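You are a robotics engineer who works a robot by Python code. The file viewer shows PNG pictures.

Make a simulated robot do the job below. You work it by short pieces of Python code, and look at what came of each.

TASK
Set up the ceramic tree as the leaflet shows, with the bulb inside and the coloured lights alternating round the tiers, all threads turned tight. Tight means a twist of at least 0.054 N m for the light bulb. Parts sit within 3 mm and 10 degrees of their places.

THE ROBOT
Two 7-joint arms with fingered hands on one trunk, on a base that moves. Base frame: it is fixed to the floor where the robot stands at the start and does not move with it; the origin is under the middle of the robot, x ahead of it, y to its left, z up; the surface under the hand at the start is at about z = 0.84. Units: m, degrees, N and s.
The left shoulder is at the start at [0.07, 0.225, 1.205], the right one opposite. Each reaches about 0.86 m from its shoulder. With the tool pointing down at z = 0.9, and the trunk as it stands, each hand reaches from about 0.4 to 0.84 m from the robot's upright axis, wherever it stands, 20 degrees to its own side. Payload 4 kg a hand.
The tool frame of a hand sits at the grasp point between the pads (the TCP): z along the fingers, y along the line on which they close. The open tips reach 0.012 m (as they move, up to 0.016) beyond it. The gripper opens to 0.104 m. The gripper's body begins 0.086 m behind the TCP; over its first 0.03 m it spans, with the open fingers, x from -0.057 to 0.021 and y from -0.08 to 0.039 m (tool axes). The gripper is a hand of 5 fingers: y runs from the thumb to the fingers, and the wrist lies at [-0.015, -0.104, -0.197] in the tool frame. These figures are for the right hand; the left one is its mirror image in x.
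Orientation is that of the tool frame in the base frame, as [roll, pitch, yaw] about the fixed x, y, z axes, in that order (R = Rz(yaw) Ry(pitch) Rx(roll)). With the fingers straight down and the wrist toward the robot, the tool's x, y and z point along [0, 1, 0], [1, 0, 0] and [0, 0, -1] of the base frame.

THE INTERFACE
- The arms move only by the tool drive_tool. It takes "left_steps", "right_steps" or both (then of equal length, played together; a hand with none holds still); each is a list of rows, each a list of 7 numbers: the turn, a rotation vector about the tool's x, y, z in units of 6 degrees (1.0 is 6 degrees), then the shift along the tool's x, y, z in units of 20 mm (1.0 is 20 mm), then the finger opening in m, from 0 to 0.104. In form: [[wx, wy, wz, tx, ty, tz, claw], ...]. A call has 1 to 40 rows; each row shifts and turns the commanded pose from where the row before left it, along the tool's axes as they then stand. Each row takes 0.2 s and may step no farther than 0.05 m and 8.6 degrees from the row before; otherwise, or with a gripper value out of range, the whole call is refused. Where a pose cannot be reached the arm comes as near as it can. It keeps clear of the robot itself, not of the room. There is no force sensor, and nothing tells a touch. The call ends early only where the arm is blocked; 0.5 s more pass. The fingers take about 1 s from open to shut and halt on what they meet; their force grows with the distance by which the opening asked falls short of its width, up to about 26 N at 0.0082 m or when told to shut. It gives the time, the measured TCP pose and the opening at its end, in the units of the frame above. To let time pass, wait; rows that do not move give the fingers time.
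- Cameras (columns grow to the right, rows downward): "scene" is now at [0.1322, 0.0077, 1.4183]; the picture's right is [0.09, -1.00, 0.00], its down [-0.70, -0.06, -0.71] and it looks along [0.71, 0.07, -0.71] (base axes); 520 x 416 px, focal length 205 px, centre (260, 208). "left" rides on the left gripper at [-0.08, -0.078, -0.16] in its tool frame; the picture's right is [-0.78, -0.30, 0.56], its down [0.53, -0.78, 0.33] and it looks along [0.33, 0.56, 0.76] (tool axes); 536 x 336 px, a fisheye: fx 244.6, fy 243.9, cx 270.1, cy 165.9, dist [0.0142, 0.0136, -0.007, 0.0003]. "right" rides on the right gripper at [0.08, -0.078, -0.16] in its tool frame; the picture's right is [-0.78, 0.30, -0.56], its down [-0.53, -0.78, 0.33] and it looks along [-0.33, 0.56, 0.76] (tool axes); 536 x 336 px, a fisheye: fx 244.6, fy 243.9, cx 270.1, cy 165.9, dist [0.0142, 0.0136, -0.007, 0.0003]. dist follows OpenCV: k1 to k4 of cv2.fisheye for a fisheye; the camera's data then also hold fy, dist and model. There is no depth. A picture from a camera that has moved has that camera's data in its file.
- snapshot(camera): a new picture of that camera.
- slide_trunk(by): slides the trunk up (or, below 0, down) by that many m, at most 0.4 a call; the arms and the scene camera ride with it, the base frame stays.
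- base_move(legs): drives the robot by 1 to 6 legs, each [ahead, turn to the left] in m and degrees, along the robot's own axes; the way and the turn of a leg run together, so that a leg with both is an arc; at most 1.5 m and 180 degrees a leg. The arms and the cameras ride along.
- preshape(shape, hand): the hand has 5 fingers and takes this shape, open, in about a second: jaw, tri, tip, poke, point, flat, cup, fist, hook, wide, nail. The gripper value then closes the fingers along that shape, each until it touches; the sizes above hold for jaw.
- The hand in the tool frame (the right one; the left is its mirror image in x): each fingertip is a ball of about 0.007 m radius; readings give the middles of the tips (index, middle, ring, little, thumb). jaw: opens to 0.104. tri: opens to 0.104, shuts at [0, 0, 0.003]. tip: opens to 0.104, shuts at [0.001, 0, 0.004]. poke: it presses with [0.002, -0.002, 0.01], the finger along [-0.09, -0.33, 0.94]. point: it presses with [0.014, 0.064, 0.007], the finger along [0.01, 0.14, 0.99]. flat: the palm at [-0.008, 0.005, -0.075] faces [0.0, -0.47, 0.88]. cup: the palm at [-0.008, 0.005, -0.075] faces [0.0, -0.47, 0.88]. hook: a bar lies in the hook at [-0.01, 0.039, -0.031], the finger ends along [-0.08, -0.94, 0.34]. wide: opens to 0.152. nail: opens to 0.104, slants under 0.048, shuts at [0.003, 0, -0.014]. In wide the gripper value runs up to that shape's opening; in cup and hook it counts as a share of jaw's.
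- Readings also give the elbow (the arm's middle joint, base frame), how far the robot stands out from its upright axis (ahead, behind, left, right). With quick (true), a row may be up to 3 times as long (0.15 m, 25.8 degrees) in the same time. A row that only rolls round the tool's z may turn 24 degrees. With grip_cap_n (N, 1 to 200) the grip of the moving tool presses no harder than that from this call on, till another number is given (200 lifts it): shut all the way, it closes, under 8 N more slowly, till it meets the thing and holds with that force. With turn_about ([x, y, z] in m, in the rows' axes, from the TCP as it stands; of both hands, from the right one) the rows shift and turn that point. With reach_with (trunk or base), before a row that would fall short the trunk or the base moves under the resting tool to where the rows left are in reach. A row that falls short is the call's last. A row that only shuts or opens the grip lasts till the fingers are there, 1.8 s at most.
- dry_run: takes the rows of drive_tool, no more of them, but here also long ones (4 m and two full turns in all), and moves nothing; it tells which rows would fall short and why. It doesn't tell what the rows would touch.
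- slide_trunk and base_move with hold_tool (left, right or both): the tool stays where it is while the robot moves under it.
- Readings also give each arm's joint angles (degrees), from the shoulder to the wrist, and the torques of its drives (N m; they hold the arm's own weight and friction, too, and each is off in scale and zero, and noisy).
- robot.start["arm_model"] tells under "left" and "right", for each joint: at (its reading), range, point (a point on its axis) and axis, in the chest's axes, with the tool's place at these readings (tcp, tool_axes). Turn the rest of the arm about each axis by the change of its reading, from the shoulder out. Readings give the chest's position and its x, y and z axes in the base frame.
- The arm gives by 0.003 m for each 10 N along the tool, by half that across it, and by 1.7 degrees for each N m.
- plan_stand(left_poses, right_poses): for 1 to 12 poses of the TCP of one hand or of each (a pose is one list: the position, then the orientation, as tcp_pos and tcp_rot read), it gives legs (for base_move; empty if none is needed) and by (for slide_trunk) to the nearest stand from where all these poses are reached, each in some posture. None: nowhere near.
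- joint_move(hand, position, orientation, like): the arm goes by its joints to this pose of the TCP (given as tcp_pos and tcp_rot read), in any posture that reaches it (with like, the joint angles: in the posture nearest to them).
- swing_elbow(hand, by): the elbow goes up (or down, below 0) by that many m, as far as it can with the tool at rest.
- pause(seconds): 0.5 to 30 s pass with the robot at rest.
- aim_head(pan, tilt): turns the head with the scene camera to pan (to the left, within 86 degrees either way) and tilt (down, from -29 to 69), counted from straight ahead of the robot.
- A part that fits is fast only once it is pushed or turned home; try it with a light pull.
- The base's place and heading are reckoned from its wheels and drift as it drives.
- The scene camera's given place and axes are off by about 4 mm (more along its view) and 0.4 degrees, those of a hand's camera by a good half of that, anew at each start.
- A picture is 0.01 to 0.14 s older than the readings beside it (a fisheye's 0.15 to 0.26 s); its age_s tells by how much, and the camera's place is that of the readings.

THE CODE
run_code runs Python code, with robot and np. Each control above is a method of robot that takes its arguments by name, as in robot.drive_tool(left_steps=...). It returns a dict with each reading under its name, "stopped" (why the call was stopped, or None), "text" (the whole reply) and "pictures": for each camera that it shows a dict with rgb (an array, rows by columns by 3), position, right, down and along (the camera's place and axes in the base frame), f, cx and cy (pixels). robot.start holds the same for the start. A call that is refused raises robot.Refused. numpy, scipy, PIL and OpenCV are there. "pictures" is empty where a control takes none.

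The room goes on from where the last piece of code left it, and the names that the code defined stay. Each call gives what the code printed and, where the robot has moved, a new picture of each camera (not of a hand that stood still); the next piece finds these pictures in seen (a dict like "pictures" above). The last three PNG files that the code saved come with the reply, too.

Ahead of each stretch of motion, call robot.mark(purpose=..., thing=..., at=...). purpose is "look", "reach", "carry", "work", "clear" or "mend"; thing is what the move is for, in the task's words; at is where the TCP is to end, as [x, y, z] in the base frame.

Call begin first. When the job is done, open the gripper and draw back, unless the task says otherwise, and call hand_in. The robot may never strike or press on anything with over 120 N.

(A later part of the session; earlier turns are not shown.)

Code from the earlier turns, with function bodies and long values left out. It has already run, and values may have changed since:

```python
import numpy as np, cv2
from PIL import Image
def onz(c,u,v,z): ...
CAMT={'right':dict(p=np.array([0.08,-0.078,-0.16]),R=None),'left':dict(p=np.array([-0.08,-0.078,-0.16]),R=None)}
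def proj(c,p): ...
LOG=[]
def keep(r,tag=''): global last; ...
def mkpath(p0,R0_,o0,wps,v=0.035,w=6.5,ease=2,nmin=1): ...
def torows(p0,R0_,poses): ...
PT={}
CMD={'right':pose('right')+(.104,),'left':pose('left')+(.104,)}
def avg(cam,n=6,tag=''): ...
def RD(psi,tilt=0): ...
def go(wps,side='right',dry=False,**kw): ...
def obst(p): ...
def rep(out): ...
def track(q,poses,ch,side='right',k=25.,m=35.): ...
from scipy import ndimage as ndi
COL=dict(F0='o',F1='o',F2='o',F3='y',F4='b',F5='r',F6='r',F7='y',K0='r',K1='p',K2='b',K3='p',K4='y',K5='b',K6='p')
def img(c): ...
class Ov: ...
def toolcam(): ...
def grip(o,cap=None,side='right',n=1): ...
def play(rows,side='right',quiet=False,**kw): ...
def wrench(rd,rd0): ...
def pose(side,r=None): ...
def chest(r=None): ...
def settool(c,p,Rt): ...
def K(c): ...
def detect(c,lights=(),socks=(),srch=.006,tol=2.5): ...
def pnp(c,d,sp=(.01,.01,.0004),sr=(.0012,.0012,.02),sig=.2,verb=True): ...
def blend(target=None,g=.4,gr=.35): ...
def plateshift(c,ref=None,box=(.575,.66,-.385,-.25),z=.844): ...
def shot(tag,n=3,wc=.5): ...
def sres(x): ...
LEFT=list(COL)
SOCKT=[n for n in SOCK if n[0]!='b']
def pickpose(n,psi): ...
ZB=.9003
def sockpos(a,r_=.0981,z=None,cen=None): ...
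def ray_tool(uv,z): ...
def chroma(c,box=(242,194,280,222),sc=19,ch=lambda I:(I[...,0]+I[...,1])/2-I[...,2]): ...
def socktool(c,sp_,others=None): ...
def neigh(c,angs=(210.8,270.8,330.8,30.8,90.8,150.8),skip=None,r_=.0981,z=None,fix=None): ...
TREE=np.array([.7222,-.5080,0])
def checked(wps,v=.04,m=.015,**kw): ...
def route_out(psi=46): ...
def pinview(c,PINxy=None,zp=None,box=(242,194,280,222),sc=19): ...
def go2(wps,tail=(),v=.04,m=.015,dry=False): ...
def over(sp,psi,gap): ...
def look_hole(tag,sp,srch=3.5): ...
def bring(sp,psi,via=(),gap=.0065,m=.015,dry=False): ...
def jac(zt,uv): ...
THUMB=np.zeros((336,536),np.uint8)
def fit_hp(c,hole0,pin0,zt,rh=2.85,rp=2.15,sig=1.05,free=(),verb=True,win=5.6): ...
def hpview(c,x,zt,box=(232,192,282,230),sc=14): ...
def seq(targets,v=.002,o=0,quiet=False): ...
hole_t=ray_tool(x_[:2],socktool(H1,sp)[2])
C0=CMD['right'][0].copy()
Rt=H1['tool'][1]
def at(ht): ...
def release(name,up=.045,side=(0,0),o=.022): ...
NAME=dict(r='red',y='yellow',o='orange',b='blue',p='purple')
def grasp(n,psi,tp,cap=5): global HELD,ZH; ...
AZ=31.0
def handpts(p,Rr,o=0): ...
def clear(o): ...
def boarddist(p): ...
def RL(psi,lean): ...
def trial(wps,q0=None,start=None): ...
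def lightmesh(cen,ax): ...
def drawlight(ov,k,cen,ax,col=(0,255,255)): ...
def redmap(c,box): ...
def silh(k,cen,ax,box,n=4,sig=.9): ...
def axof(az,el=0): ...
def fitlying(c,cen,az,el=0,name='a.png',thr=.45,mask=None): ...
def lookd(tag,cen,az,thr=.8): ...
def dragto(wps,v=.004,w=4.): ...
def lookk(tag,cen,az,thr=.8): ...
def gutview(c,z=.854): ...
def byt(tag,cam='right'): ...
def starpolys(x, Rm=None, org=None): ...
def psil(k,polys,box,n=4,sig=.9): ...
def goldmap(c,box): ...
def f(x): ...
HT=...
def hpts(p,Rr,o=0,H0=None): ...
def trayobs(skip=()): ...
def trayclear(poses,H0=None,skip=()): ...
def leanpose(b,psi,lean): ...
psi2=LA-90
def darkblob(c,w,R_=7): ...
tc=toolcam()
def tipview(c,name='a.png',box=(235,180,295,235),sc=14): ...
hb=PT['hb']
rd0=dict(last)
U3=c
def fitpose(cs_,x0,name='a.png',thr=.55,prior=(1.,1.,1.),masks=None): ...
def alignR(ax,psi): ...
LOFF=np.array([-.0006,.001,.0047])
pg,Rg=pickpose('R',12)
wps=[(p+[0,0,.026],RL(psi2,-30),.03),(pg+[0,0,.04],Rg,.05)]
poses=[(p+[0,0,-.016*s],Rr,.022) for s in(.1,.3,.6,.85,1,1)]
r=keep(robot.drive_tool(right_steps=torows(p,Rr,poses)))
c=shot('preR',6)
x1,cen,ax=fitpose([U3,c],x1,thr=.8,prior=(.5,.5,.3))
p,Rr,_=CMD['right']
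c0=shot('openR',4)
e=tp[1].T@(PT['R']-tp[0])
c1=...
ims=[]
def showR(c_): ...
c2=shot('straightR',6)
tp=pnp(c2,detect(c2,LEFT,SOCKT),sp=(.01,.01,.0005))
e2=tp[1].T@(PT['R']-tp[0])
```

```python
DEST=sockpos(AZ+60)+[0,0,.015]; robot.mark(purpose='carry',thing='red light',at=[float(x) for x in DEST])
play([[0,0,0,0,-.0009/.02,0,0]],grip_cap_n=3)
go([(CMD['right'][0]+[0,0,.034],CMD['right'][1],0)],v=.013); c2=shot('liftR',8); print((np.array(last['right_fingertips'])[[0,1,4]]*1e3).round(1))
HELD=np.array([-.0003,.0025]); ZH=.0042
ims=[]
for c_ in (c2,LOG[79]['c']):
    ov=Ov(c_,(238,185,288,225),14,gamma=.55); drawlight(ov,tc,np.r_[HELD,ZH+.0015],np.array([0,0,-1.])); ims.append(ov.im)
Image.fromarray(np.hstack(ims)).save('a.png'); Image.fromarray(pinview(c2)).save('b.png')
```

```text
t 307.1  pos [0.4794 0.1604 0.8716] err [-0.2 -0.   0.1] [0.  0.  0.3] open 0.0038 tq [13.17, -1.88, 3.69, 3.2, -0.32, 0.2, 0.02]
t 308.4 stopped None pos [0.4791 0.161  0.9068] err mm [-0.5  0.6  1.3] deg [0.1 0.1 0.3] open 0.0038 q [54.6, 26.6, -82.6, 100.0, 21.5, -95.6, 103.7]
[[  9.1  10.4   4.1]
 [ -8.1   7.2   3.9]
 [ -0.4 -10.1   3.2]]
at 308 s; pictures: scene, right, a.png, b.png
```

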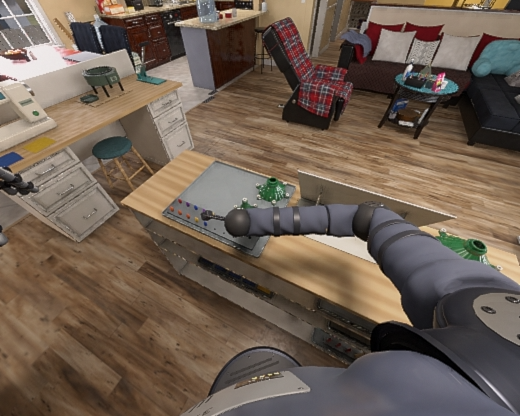

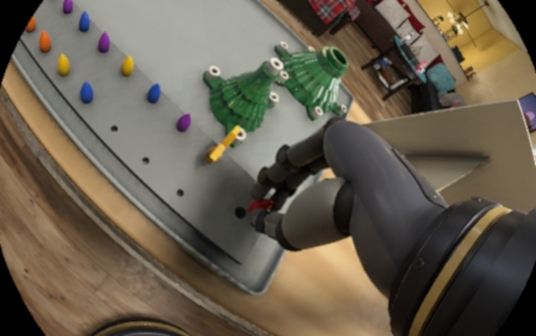

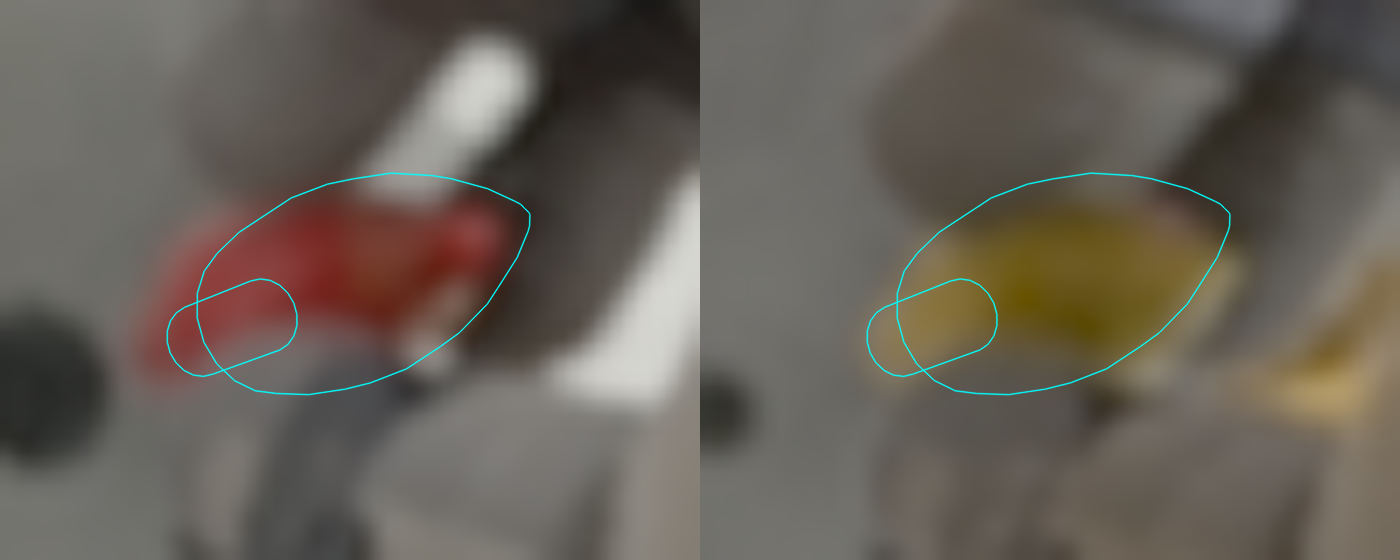

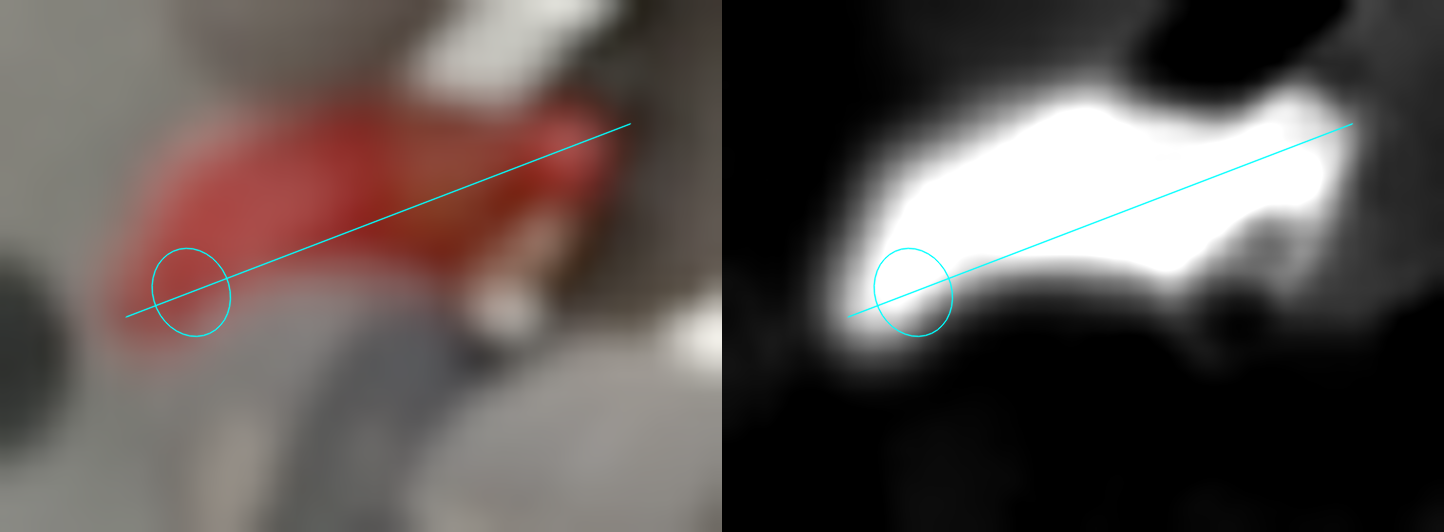

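```python
r=keep(robot.pause(seconds=1.)); c3=shot('liftR2',8); print(r['time'],(np.array(last['right_fingertips'])[[0,1,4]]*1e3).round(1))
def lightshift(ca,cb,box=(243,194,280,216)):
    f=lambda c_:cv2.GaussianBlur(cv2.resize(chroma(c_)[box[1]:box[3],box[0]:box[2]].astype(np.float32),None,fx=4,fy=4,interpolation=cv2.INTER_CUBIC),(0,0),2)
    Wm=np.eye(2,3,dtype=np.float32); cc,Wm=cv2.findTransformECC(f(ca),f(cb),Wm,cv2.MOTION_EUCLIDEAN,(3,100,1e-6),None,1); m=np.array([(box[2]-box[0])*2,(box[3]-box[1])*2,1.])
    return ((Wm@m-m[:2])/4).round(2),np.degrees(np.arctan2(Wm[1,0],Wm[0,0])).round(1),round(cc,3)
def chroma(c_):
    I=img(c_).astype(float); return (I.max(2)-I.min(2))/(I.mean(2)+25)
print(lightshift(c2,c3))
ims=[]
for c_ in (c2,c3):
    ov=Ov(c_,(238,185,288,225),14,gamma=.55); drawlight(ov,tc,np.r_[HELD,.0085],np.array([0,0,-1.])); ims.append(ov.im)
Image.fromarray(np.hstack(ims)).save('a.png')
```

```text
309.4 [[  9.1  10.4   4.1]
 [ -8.1   7.2   3.9]
 [ -0.4 -10.1   3.2]]
(array([-0.06,  0.02]), np.float32(-0.2), 0.999)
at 309 s; pictures: scene, a.png
```

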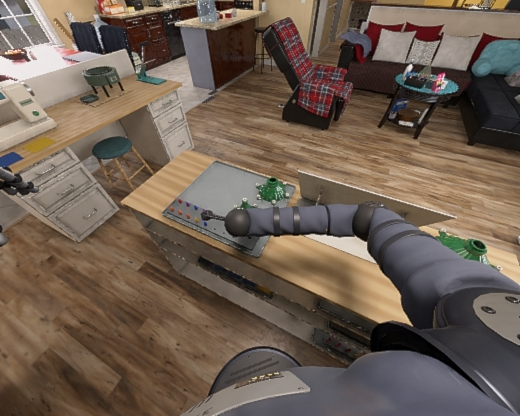

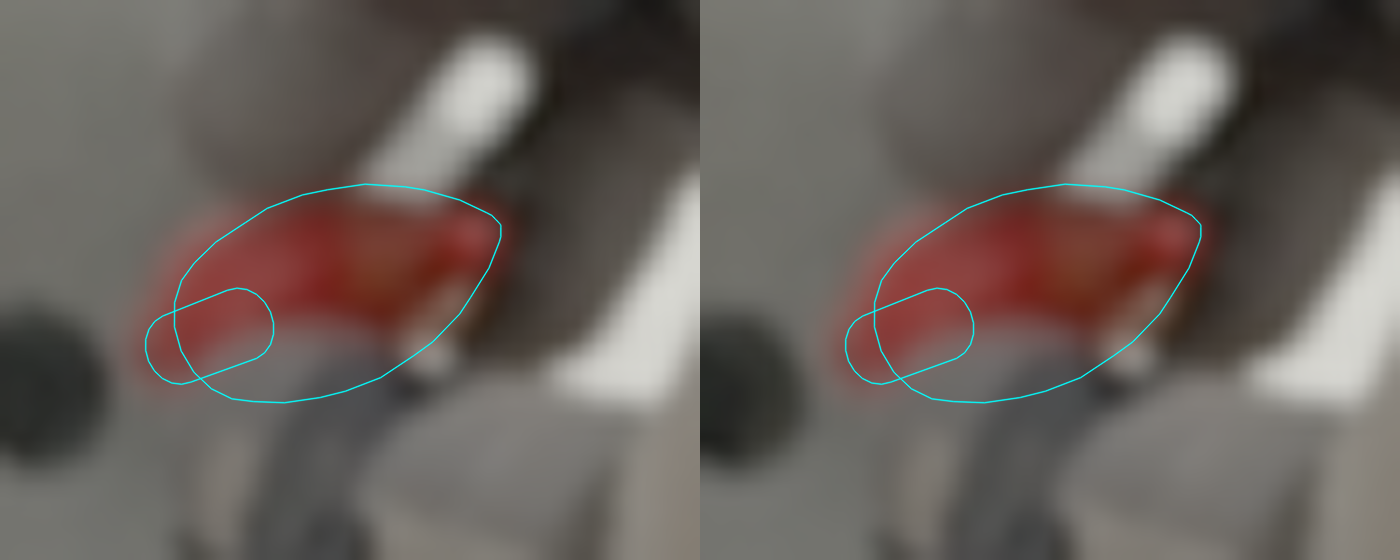

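```python
ZH=.0065; PIN=np.array([0.0002,.0023]); sp=sockpos(AZ+60); pa,Ra=over(sp,52,.0065)
wps=[(CMD['right'][0]+[.012,-.07,.04],RD(28),0),([.515,-.05,.96],RD(44),0),([.522,-.31,.968],RD(46),0),([.60,-.44,.98],RD(49),0),([.69,-.43,.972],RD(52),0),(pa+[0,0,.024],Ra,0)]
o=go2(wps,[((pa,Ra,0),.006)],dry=True); print(np.array([x['q'] for x in o])[::3].round()); print([round(clear(x)['elb']*1e3) for x in o])
```

```text
27 rows every row is in reach | elb 42 fore 62 wr 62 cam 31 hand 11 | err 0 40:57 28:128 -108:-83 74:139 -5:24 -95:33 76:103 step 10
[[  55.   28.  -83.  102.   22.  -95.  103.]
 [  56.   50.  -83.  122.   24.  -84.   90.]
 [  54.   78.  -86.  134.   24.  -60.   77.]
 [  48.  102.  -91.  139.   16.  -37.   76.]
 [  49.  121. -103.  133.    4.  -11.   79.]
 [  51.  128. -108.  115.    0.   14.   77.]
 [  45.  117.  -99.   91.   -1.   30.   82.]
 [  40.  105.  -90.   76.   -5.   33.   89.]
 [  41.  103.  -92.   75.   -3.   33.   86.]]
[54, 45, 42, 47, 62, 87, 127, 171, 217, 263, 304, 340, 370, 394, 406, 409, 400, 377, 346, 312, 286, 277, 274, 271, 267, 264, 261]
at 309 s; pictures: scene
```

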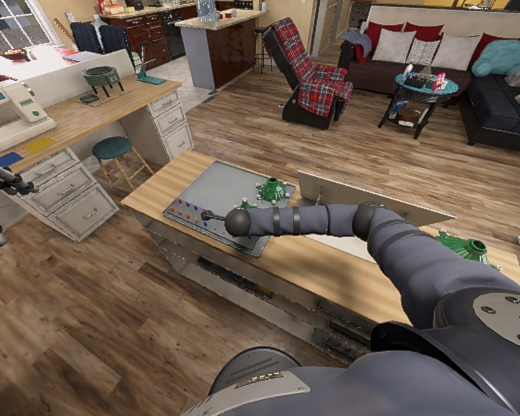

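```python
go2(wps,[((pa,Ra,0),.006)],m=.006); print(last['right_opening'])
def hover(tag,sp,ref):
    c=shot(tag,8); S=avg('scene',4,tag)
    try: sh_,cc=plateshift(c)
    except Exception: sh_,cc=np.zeros(3),0
    if cc<.9: sh_=np.zeros(3)
    st=socktool(c,sp-sh_); print('plate',(sh_*1e3).round(1),round(cc,2),'gap',round((st[2]-ZH-.0195)*1e3,1),'pred hole px',proj(toolcam(),st).round(1),'pin px',proj(toolcam(),np.r_[PIN,ZH+.0195]).round(1))
    Image.fromarray(np.hstack([Ov(ref,(232,188,282,228),14,gamma=.6).im,Ov(c,(232,188,282,228),14,gamma=.75).im])).save('a.png'); return c,st
c,st=hover('h_R',sp,c3)
```

```text
27 rows every row is in reach | elb 42 fore 62 wr 62 cam 31 hand 11 | err 0 40:57 28:128 -108:-83 74:139 -5:24 -95:33 76:103 step 10
t 315.2  pos [ 0.7202 -0.4111  0.9312] err [ 1.   0.8 -1.6] q [38.8, 101.6, -92.3, 73.7, 0.4, 32.6, 83.2]
0.0037
plate [0.3 0.5 0. ] 0.97 gap 4.8 pred hole px [246.1 212.2] pin px [249.8 209.3]
at 315 s; pictures: scene, right, a.png
```

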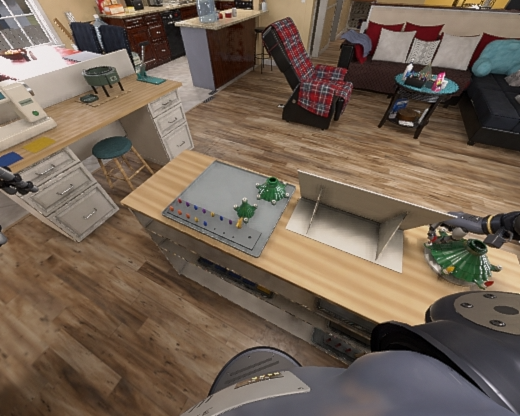

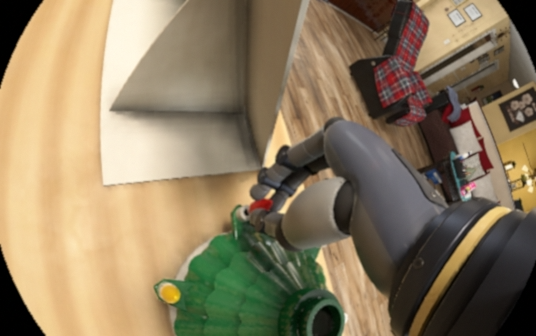

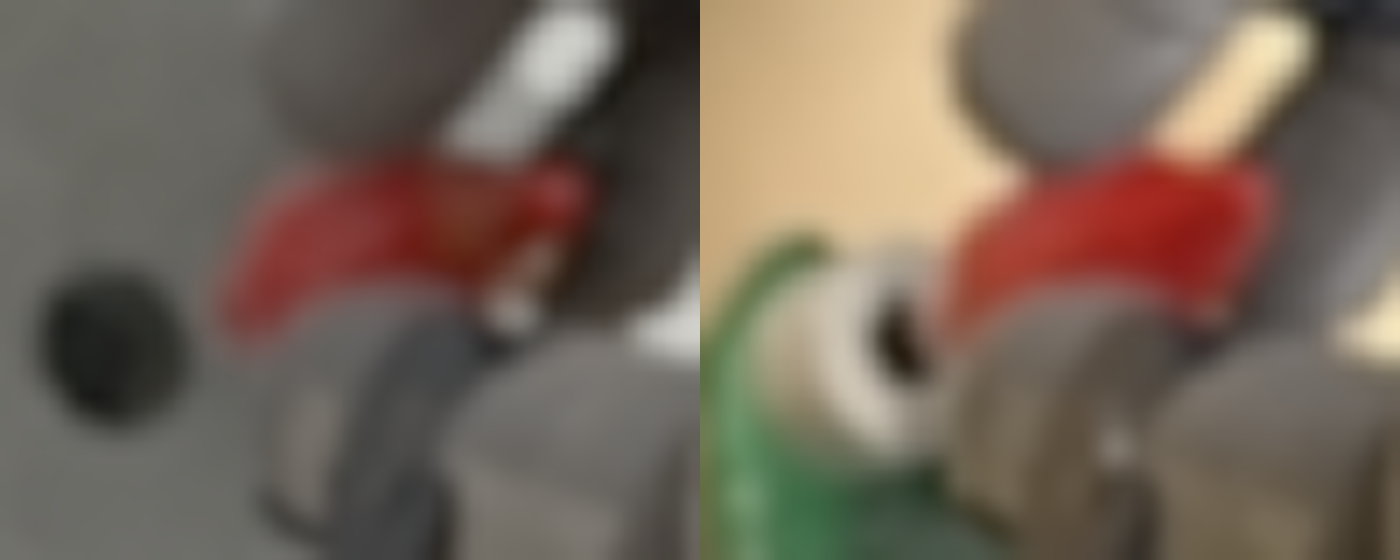

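```python
zt=st[2]; x=fit_hp(c,np.array([246.8,211.8]),np.array([250.8,209.5]),zt,rh=3.2,sig=.95)
Image.fromarray(hpview(c,x,zt)).save('a.png'); Image.fromarray(pinview(c,PIN)).save('b.png'); print(THUMB[205:222,246:266])
print('hole',ray_tool(x[:2],zt)*1e3,'pin',ray_tool(x[2:4],ZH+.0195)*1e3)
```

```text
hole [246.29 212.1 ] pin [251.22 207.92] r [3.2  2.15 0.95] rms 14.0
[[0 0 0 0 0 0 0 0 0 0 0 0 0 0 0 0 0 0 0 0]
 [0 0 0 0 0 0 0 0 0 0 0 0 0 0 0 0 0 0 0 0]
 [0 0 0 0 0 0 0 0 0 0 0 0 0 0 0 0 0 0 0 0]
 [0 0 0 0 0 0 0 0 0 0 0 1 1 1 1 1 1 1 1 1]
 [0 0 0 0 0 0 0 0 0 1 1 1 1 1 1 1 1 1 1 1]
 [0 0 0 0 0 0 0 1 1 1 1 1 1 1 1 1 1 1 1 1]
 [0 0 0 0 0 0 1 1 1 1 1 1 1 1 1 1 1 1 1 1]
 [0 0 0 0 0 1 1 1 1 1 1 1 1 1 1 1 1 1 1 1]
 [0 0 0 0 1 1 1 1 1 1 1 1 1 1 1 1 1 1 1 1]
 [0 0 0 0 1 1 1 1 1 1 1 1 1 1 1 1 1 1 1 1]
 [0 0 0 1 1 1 1 1 1 1 1 1 1 1 1 1 1 1 1 1]
 [0 0 0 1 1 1 1 1 1 1 1 1 1 1 1 1 1 1 1 1]
 [0 0 1 1 1 1 1 1 1 1 1 1 1 1 1 1 1 1 1 1]
 [0 0 1 1 1 1 1 1 1 1 1 1 1 1 1 1 1 1 1 1]
 [0 0 1 1 1 1 1 1 1 1 1 1 1 1 1 1 1 1 1 1]
 [0 0 1 1 1 1 1 1 1 1 1 1 1 1 1 1 1 1 1 1]
 [0 1 1 1 1 1 1 1 1 1 1 1 1 1 1 1 1 1 1 1]]
hole [ 0.3643  0.2907 30.8071] pin [-0.6259  4.1986 26.    ]
at 315 s; pictures: a.png, b.png
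```

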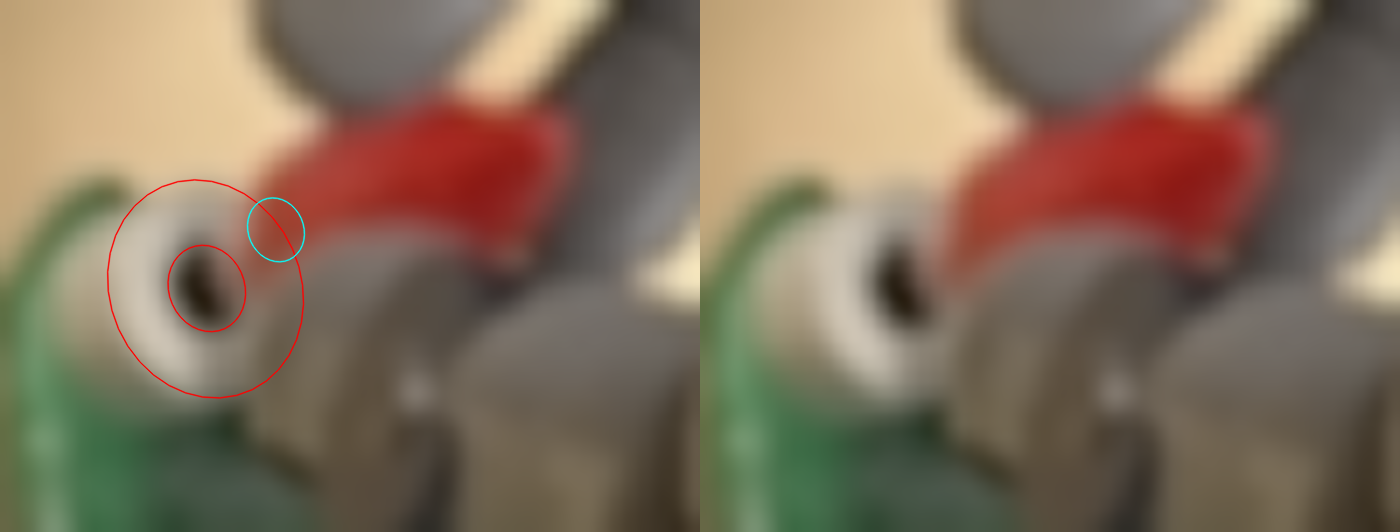

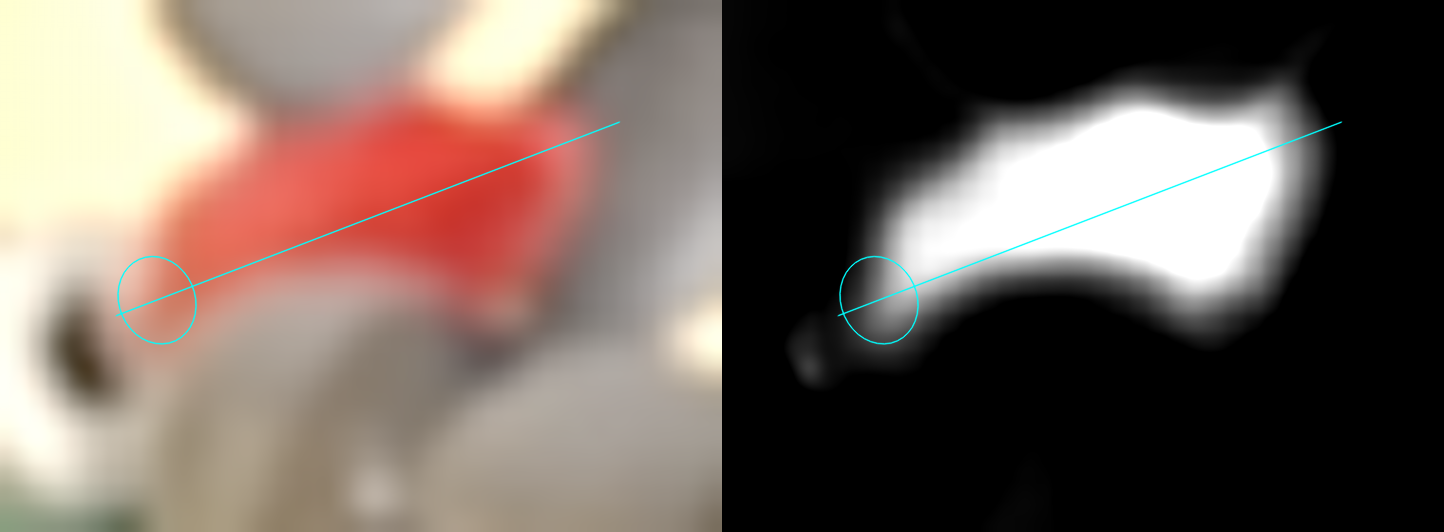

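```python
def aim(c,hole_px,zt):
    global hole_t,C0,Rt,rd0
    hole_t=ray_tool(hole_px,zt); C0=CMD['right'][0].copy(); Rt=c['tool'][1]; rd0=dict(last)
def hole_now(c,c_ref):
    """where the hole should be in the tool frame now, by the arm's readings"""
    w=c_ref['tool'][0]+c_ref['tool'][1]@hole_t; return c['tool'][1].T@(w-c['tool'][0])
def inlook(tag,c_ref,prev=None,box=(232,188,282,228)):
    c=shot(tag,6); h=hole_now(c,c_ref); print('hole in tool',(h*1e3).round(1),'F',wrench(last,rd0)[0],'open',last['right_opening'])
    ov=Ov(c,box,14,gamma=.75); ov.hc(tc,h,.003); ov.hc(tc,h,.0072); Image.fromarray(np.hstack([Ov(prev or c_ref,box,14,gamma=.75).im,ov.im])).save('a.png'); return c
H0=c; aim(c,[246.5,212.1],zt); pinpx=np.array([249.7,210.8]); zp=ZH+.0195
robot.mark(purpose='carry',thing='red light',at=[float(x) for x in DEST])
seq([at(ray_tool(pinpx,zp+.002)),at(ray_tool(pinpx,zp-.002))]); c1=inlook('in_R',H0)
```

```text
t 316.6  pos [ 0.7215 -0.4106  0.9249] err [ 1.8  1.3 -1.1]
hole in tool [ 1.  -0.4 24.3] F [ 0.6  0.4 -0.9] open 0.0037
at 317 s; pictures: scene, right, a.png
```

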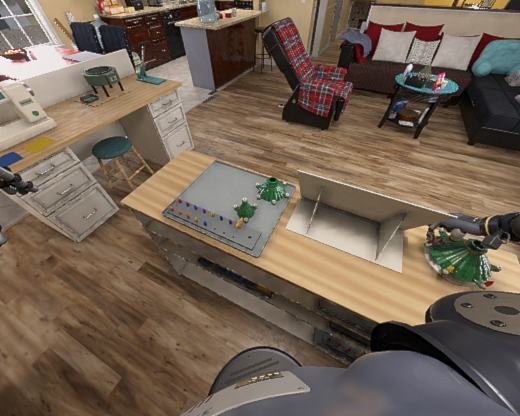

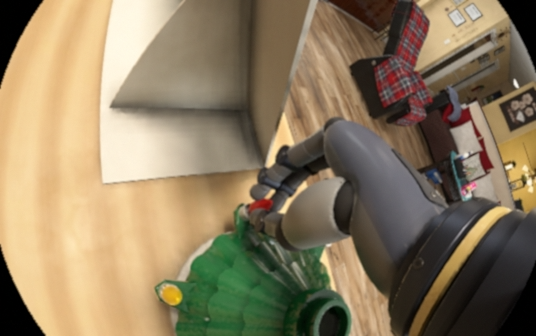

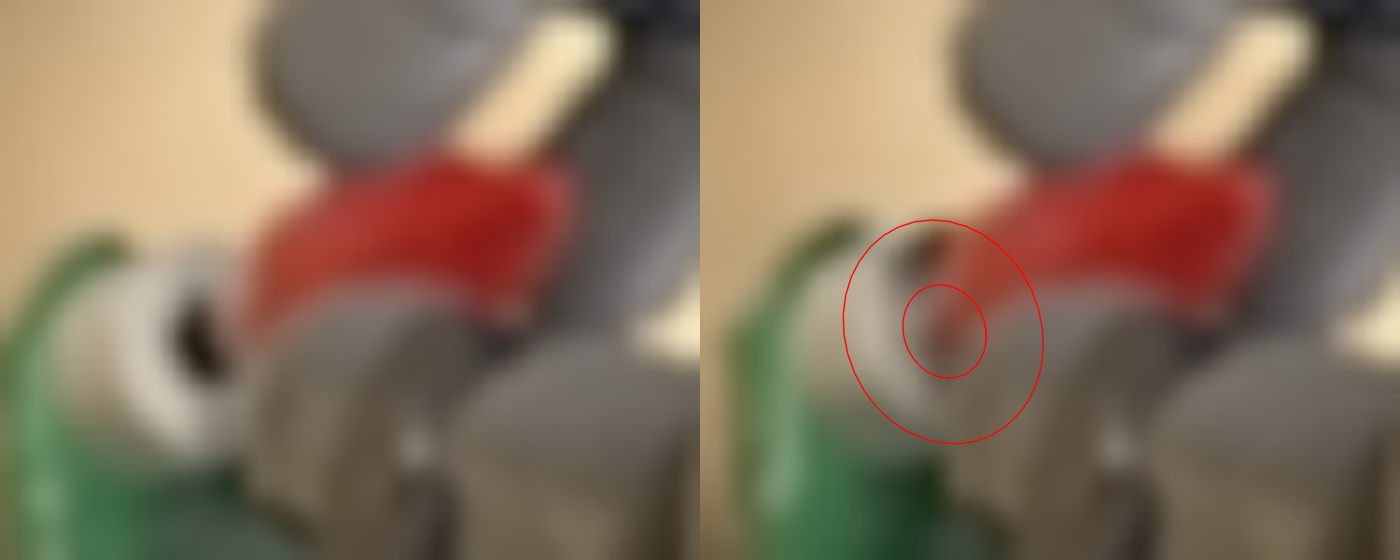

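```python
seq([at(np.array([.0004,.0009,.021]))]); c2=inlook('in2_R',H0,c1); print(lightshift(c1,c2,(256,196,278,210)))
```

```text
t 317.2  pos [ 0.7202 -0.4113  0.9217] err [ 1.2  1.1 -1.3]
hole in tool [ 0.9  0.7 21.3] F [ 0.1 -0.1 -1.3] open 0.0038
(array([-0.01, -0.02]), np.float32(0.1), 1.0)
at 317 s; pictures: scene, a.png
```

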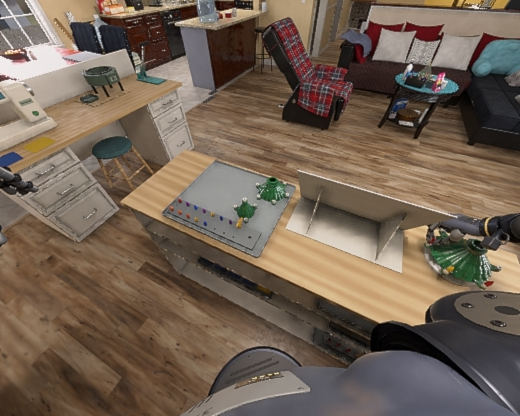

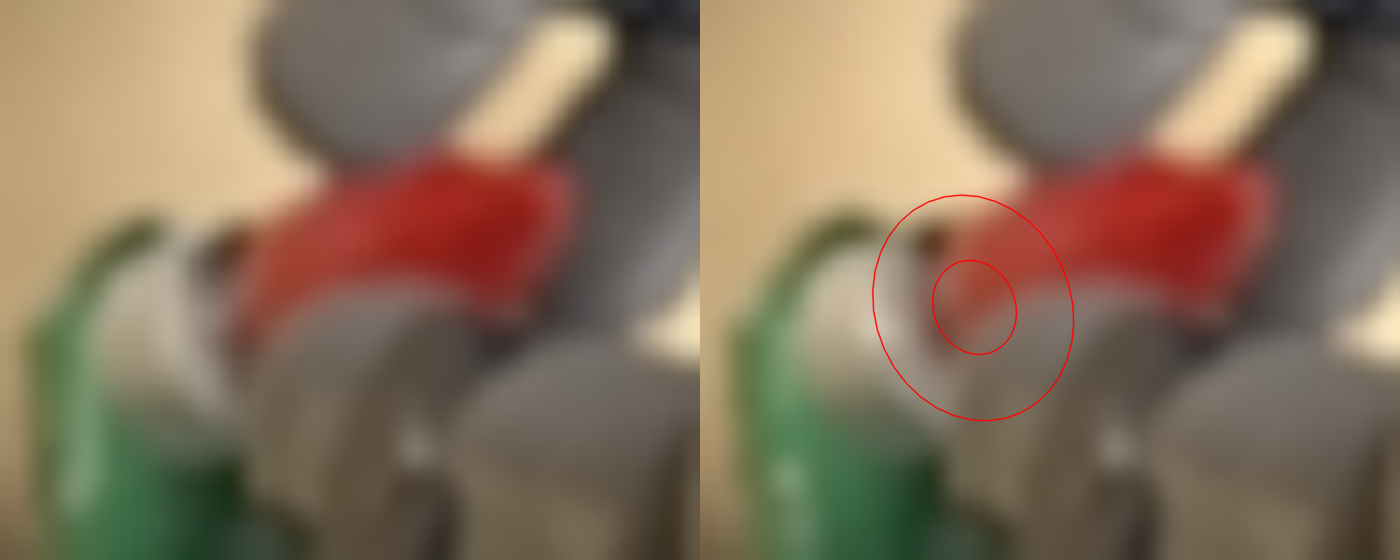

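```python
print([c_.get('age_s') for c_ in (H0,c1,c2)])
def blob(c_,uv,R_=12):
    u,v=int(uv[0]),int(uv[1]); I=img(c_)[v-R_:v+R_,u-R_:u+R_].astype(float); m=np.clip(((I[...,0]+I[...,1])/2-I[...,2])/(I.mean(2)+20)-.75,0,.3)*(I[...,0]>I[...,1]); cy,cx=ndi.center_of_mass(m); return np.array([u-R_+cx,v-R_+cy])
for c_ in (H0,c1,c2):
    q=blob(c_,(170,293)); print(c_['tool'][0].round(4),q.round(2),onz(K(c_),*q,ZB+.011).round(4),plateshift(c_,H0))
box=(150,195,350,336); Image.fromarray(np.hstack([Ov(c_,box,3).im for c_ in (H0,c1,c2)])).save('a.png')
d=np.abs(img(c2).astype(float)-img(c1)).mean(2); Image.fromarray(cv2.resize(np.clip(d*8,0,255).astype(np.uint8),None,fx=2.5,fy=2.5)).save('b.png')
```

```text
[0.176, 0.182, 0.184]
[ 0.7205 -0.4109  0.9311] [170.66 293.68] [ 0.6366 -0.4599  0.9113] (array([ 0., -0.,  0.]), 1.0000000122449066)
[ 0.7216 -0.4107  0.9246] [172.2  295.36] [ 0.6374 -0.46    0.9113] (array([-0.0009, -0.0001,  0.    ]), 0.9927915822638551)
[ 0.7209 -0.4116  0.9216] [172.16 295.29] [ 0.6362 -0.4602  0.9113] (array([0.0001, 0.0011, 0.    ]), 0.9920229393519022)
at 317 s; pictures: a.png, b.png
```

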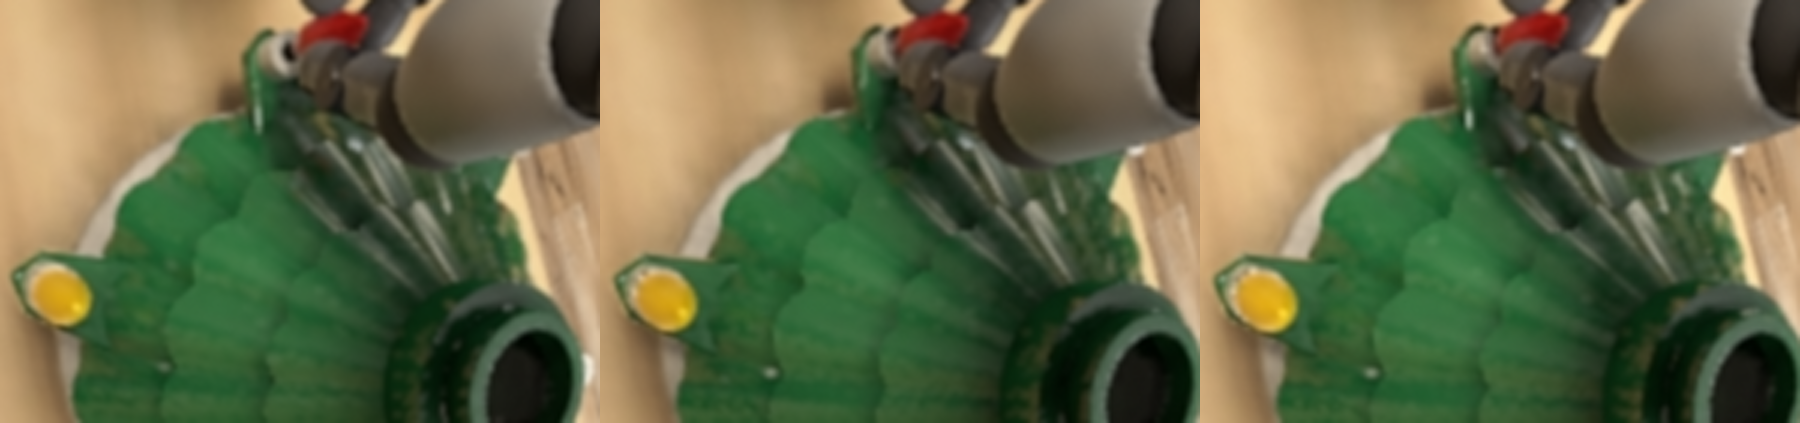

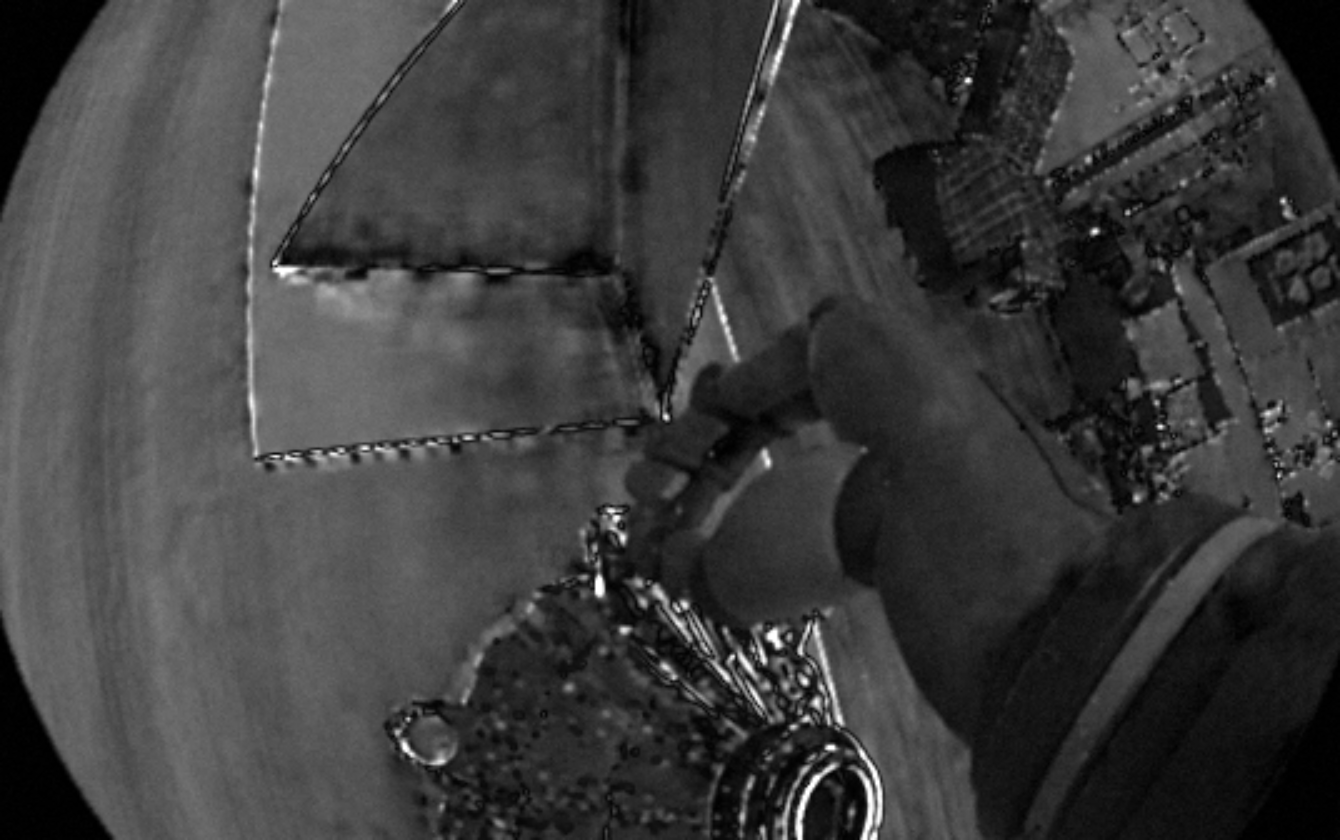

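```python
def seq(targets,v=.002,o=0,quiet=False,hold=1):
    p,Rr,o0=CMD['right']; poses=[]
    for t in targets:
        a=poses[-1][0] if poses else p; poses+=mkpath(a,Rr,o0,[(t,Rr,o)],v,ease=0)
    poses+=[poses[-1]]*hold
    r=keep(robot.drive_tool(right_steps=torows(p,Rr,poses))); CMD['right']=poses[-1]; pm=pose('right')[0]
    if not quiet: print('t',r['time'],r['stopped'] or '','pos',pm,'err',((pm-poses[-1][0])*1e3).round(1))
    return r
seq([at(np.array([.0002,.002,.0172]))]); c3=inlook('seat_R',H0,c2); print(lightshift(c2,c3,(256,196,278,210)))
```

```text
t 317.9  pos [ 0.719  -0.412   0.9171] err [ 0.8  1.1 -2.1]
hole in tool [-0.3  1.5 17.2] F [-0.   0.4 -1.7] open 0.0038
(array([-0.48,  0.19]), np.float32(1.5), 0.996)
at 318 s; pictures: scene, right, a.png
```

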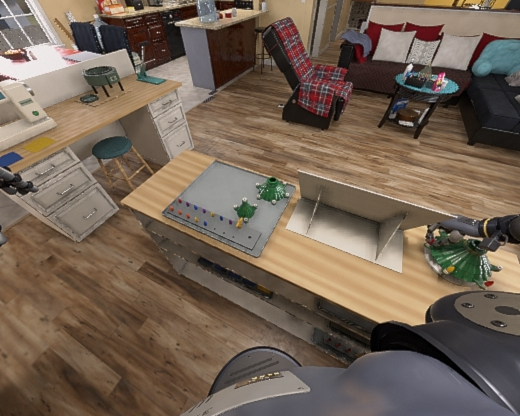

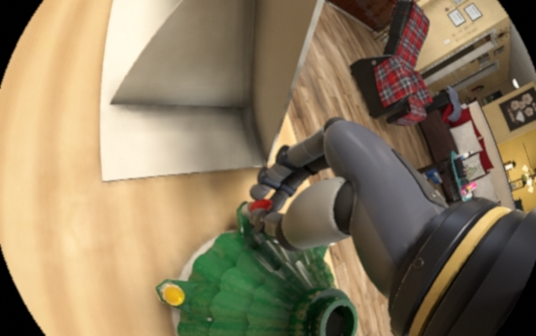

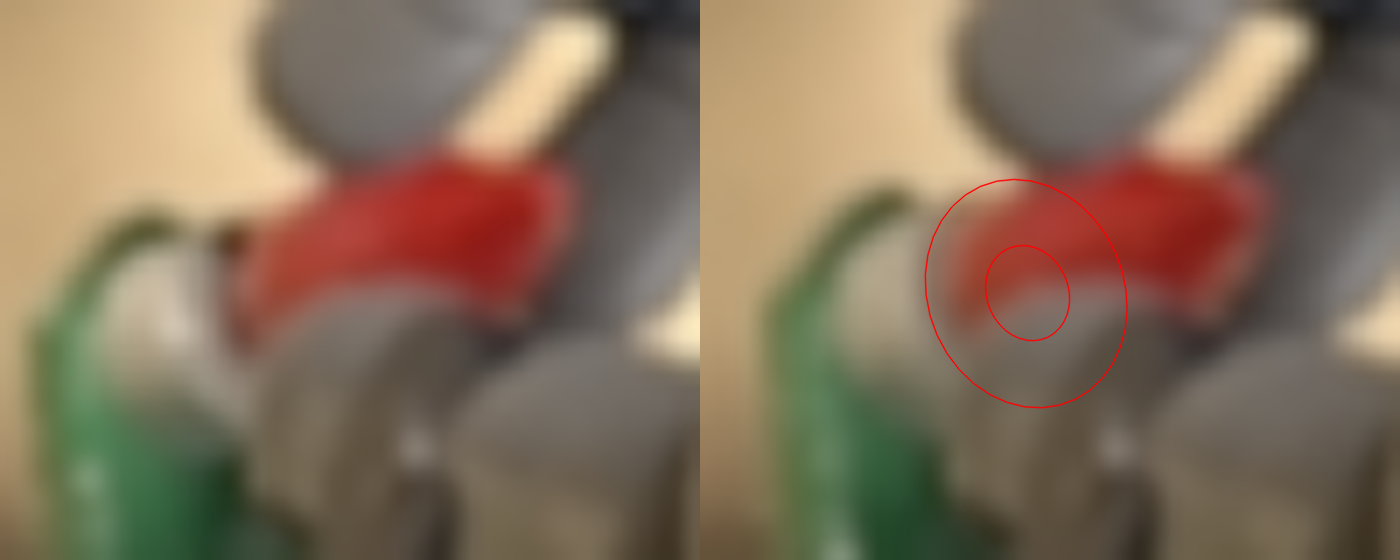

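```python
robot.mark(purpose='work',thing='red light',at=[float(x) for x in CMD['right'][0]+[0,0,-.002]])
seq([at(np.array([.0002,.002,.0152]))]); print(wrench(last,rd0)[0])
c=release('red light',side=(-.012,-.008),o=.021)
def showlight(c,sp,name='a.png'):
    try: sh_,cc=plateshift(c)
    except Exception: sh_,cc=np.zeros(3),0
    if cc<.9: sh_=np.zeros(3)
    k=K(c); sp=sp-sh_; u,v=proj(k,sp).round().astype(int); box=(u-20,v-25,u+30,v+20)
    ov=Ov(c,box,13,gamma=.8); ov.hc(k,sp,.0072); drawlight(ov,k,sp+[0,0,.0095],np.array([0,0,1.]))
    Image.fromarray(np.hstack([ov.im,Ov(c,box,13,gamma=.8).im])).save(name); return sh_
sh_=showlight(c,sp); print(sh_,neigh(c,angs=[AZ+60*i for i in range(6)],fix=sh_))
```

```text
t 318.8  pos [ 0.7191 -0.4124  0.917 ] err [ 0.9  0.7 -0.2]
[-0.  -0.  -4.2]
t 320.9  [ 0.7066 -0.4196  0.9605] 0.0212
[0.0016 0.001  0.    ] {331.0: array([-0. ,  0.5])}
at 321 s; pictures: scene, right, a.png
```

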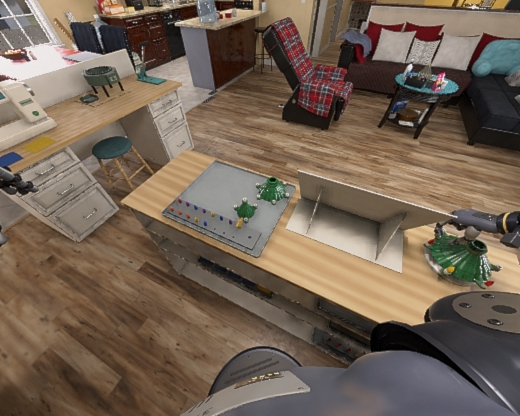

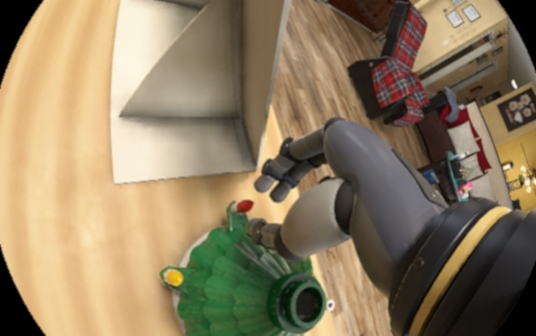

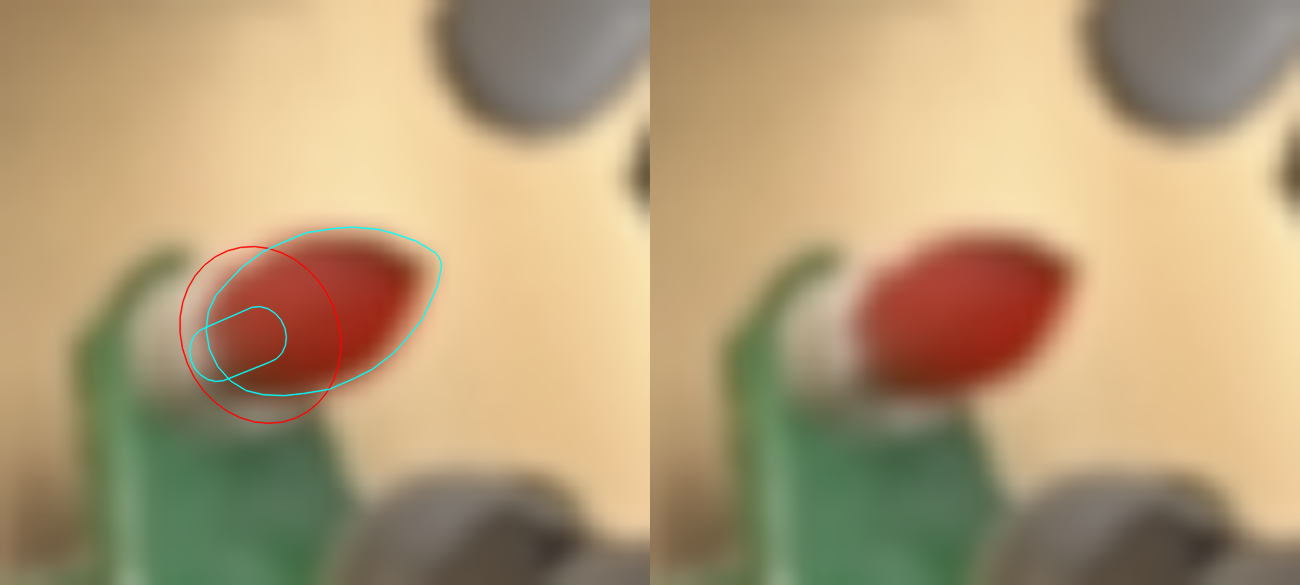

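```python
BIGP=np.array([[0,.879],[.095,.879],[.095,.884],[.029,.945],[.027,.956],[.02,.956],[.02,.966],[0,.966]])
TIERS=[BIGP]; PLACED=[sockpos(AZ+a) for a in(60,120,180)]; SOCKS=[sockpos(AZ+60*i) for i in range(6)]
def revd(P_,prof,cen):
    q=np.stack([np.linalg.norm(P_[:,:2]-cen[:2],axis=1),P_[:,2]],1); D=[]
    for a,b in zip(prof[:-1],prof[1:]):
        t=np.clip((q-a)@(b-a)/((b-a)@(b-a)),0,1); D.append(np.linalg.norm(q-a-t[:,None]*(b-a),axis=1))
    ins=np.array([cv2.pointPolygonTest((prof*1e3).astype(np.float32),(float(u*1e3+.01),float(v*1e3)),False)>0 for u,v in q]); return np.min(D,0)*np.where(ins,-1,1)
def treed(P_,skip=None):
    D=[revd(P_,pr,np.array(TREE)) for pr in TIERS]
    for s_ in PLACED:
        if skip is None or np.linalg.norm(s_-skip)>.02: D+=[np.linalg.norm(P_-s_-[0,0,h],axis=1)-r for h,r in((.009,.006),(.018,.005),(.025,.003))]
    for s_ in SOCKS:
        if skip is None or np.linalg.norm(s_-skip)>.02: D.append(np.linalg.norm(P_-s_+[0,0,.005],axis=1)-.009)
    return np.min(D,0)
CARRY=np.zeros((0,4)); SKIP=None
def clear(o):
    pts=o['pts']; P_,r_=hpts(o['p'],o['R'],.022); cm=o['p']+o['R']@CAMT['right']['p']
    d=dict(up=obst(np.linspace(pts[1],pts[3],6)).min()-.06,elb=obst(pts[3])[0]-.075,fore=obst(np.linspace(pts[3],pts[5],8)).min()-.055,wr=obst(pts[5:7]).min()-.06,cam=obst(cm)[0]-.035,hand=(obst(P_)-r_).min())
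    P2=np.vstack([P_,cm,pts[5:7],np.linspace(pts[3],pts[5],6),CARRY[:,:3]@o['R'].T+o['p']]); r2=np.r_[r_,.035,.055,.055,[.055]*6,CARRY[:,3]]
    d['tree']=(treed(P2,SKIP)-r2).min() if o['p'][1]<-.2 else .2
    return d
LIGHTB=np.array([[0,.001,.006,.006],[0,.001,.022,.003]])
def go3(wps,tail=(),v=.04,m=.006,dry=False,hold=1,tray=False,w=6.5):
    p0,Rr,o0=CMD['right']; poses=mkpath(p0,Rr,o0,[(np.array(a,float),b,c_) for a,b,c_ in wps],v,w)
    for tgt,vv in tail:
        a,b,c_=poses[-1]; poses+=mkpath(a,b,c_,[tgt],vv,ease=0)
    poses+=[poses[-1]]*hold; rows=torows(p0,Rr,poses); assert len(rows)<=40,len(rows)
    txt=robot.dry_run(right_steps=rows)['text'].split('\nright fingertips')[0]; o=track(last['right_joint angles'],poses,chest(),k=0)
    print(len(rows),'rows',txt[:200],'|',rep(o))
    if tray: trayclear([x for x in poses if x[0][1]>.05],skip=tray)
    if dry: return o
    assert txt.startswith('every row') and min(min(clear(x).values()) for x in o if x['err']<.01)>m, 'path not safe'
    r=keep(robot.drive_tool(right_steps=rows)); CMD['right']=poses[-1]; p,Rm=pose('right')
    print('t',r['time'],r['stopped'] or '','pos',p,'err',((p-poses[-1][0])*1e3).round(1),'open',r['right_opening'],'q',r['right_joint angles']); assert not r['stopped'],r['text']; return r
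def locate(tag,n,nn=4):
    c=shot(tag,nn); d=detect(c,LEFT,SOCKT); tp=pnp(c,d,sp=(.005,.005,.0007)); e=tp[1].T@(PT[n]-tp[0]); print('  ',n,'in tool',(e*1e3).round(1)); c['tp']=tp; return c,tp,e
def fetch(n,psi,first=(),route=True,dry=False):
    global CARRY; CARRY=np.zeros((0,4))
    pg,Rg=pickpose(n,psi)
    if not dry: robot.mark(purpose='reach',thing=NAME[COL[n]]+' light',at=[float(x) for x in pg])
    r=go3(list(first)+(route_out() if route else [])+[(pg+[0,-.04,.065],RD(psi),.022),(pg+[0,0,.04],Rg,.022),(pg+[0,0,.024],Rg,.022)],dry=dry,tray=(n,))
    if dry: trayclear([(pg,Rg,.021)],skip=(n,)); return r
    return locate('pre'+n,n)
def grasp(n,psi,tp,cap=3):
    global HELD,ZH,CARRY,PIN
    pg,Rg=pickpose(n,psi); blend(tp,.6,.4)
    go3([(pg,Rg,.021)],v=.012); c,tp,e=locate('open'+n,n)
    if np.abs(e-LOFF).max()>.0016:
        seq([CMD['right'][0]+Rg@(e-LOFF)*.8],o=.021); c,tp,e=locate('open'+n,n)
    assert np.abs(e-LOFF).max()<.002
    LEFT.remove(n); grip(0,cap=cap); c1,tp,e2=locate('closed'+n,n)
    HELD=(e[:2]+e2[:2])/2; ZH=(e[2]+e2[2])/2; PIN=HELD.copy(); CARRY=LIGHTB
    robot.mark(purpose='carry',thing=NAME[COL[n]]+' light',at=[float(x) for x in DEST])
    go([(CMD['right'][0]+[0,0,.034],Rg,0)],v=.013); c2=shot('lift'+n,8); print('   tips',(np.array(last['right_fingertips'])[[0,1,4]]*1e3).round(1).tolist(),'held',(HELD*1e3).round(1),round(ZH*1e3,1)); ims=[]
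    for c_ in (c,c1,c2):
        ov=Ov(c_,(238,185,288,225),11,gamma=.55); drawlight(ov,tc,np.r_[HELD,ZH+.0015],np.array([0,0,-1.])); ims.append(ov.im)
    Image.fromarray(np.hstack(ims)).save('a.png'); return c2
first=[([.68,-.435,.972],RD(52),.022),([.60,-.44,.978],RD(49),.022)]
for psi in (45,55): fetch('K4',psi,first,dry=True)
```

```text
27 rows every row is in reach | elb 47 fore 67 wr 75 cam 60 hand 25 tree 28 | err 0 38:67 6:128 -107:-85 57:138 0:35 -71:33 65:83 step 12
   nearest thing 18 mm (9, (np.int64(1), np.int64(17))) lowest knuckle 0.8861 cam [0.392 0.345 1.057]
   nearest thing 8 mm (0, (np.int64(1), np.int64(16))) lowest knuckle 0.8621 cam [0.392 0.345 1.033]
27 rows every row is in reach | elb 48 fore 68 wr 75 cam 60 hand 25 tree 28 | err 0 38:68 9:128 -107:-86 58:138 0:40 -66:33 55:83 step 12
   nearest thing 15 mm (9, (np.int64(1), np.int64(17))) lowest knuckle 0.8861 cam [0.393 0.325 1.057]
   nearest thing 5 mm (0, (np.int64(1), np.int64(16))) lowest knuckle 0.8621 cam [0.393 0.325 1.033]
at 321 s; pictures: scene
```

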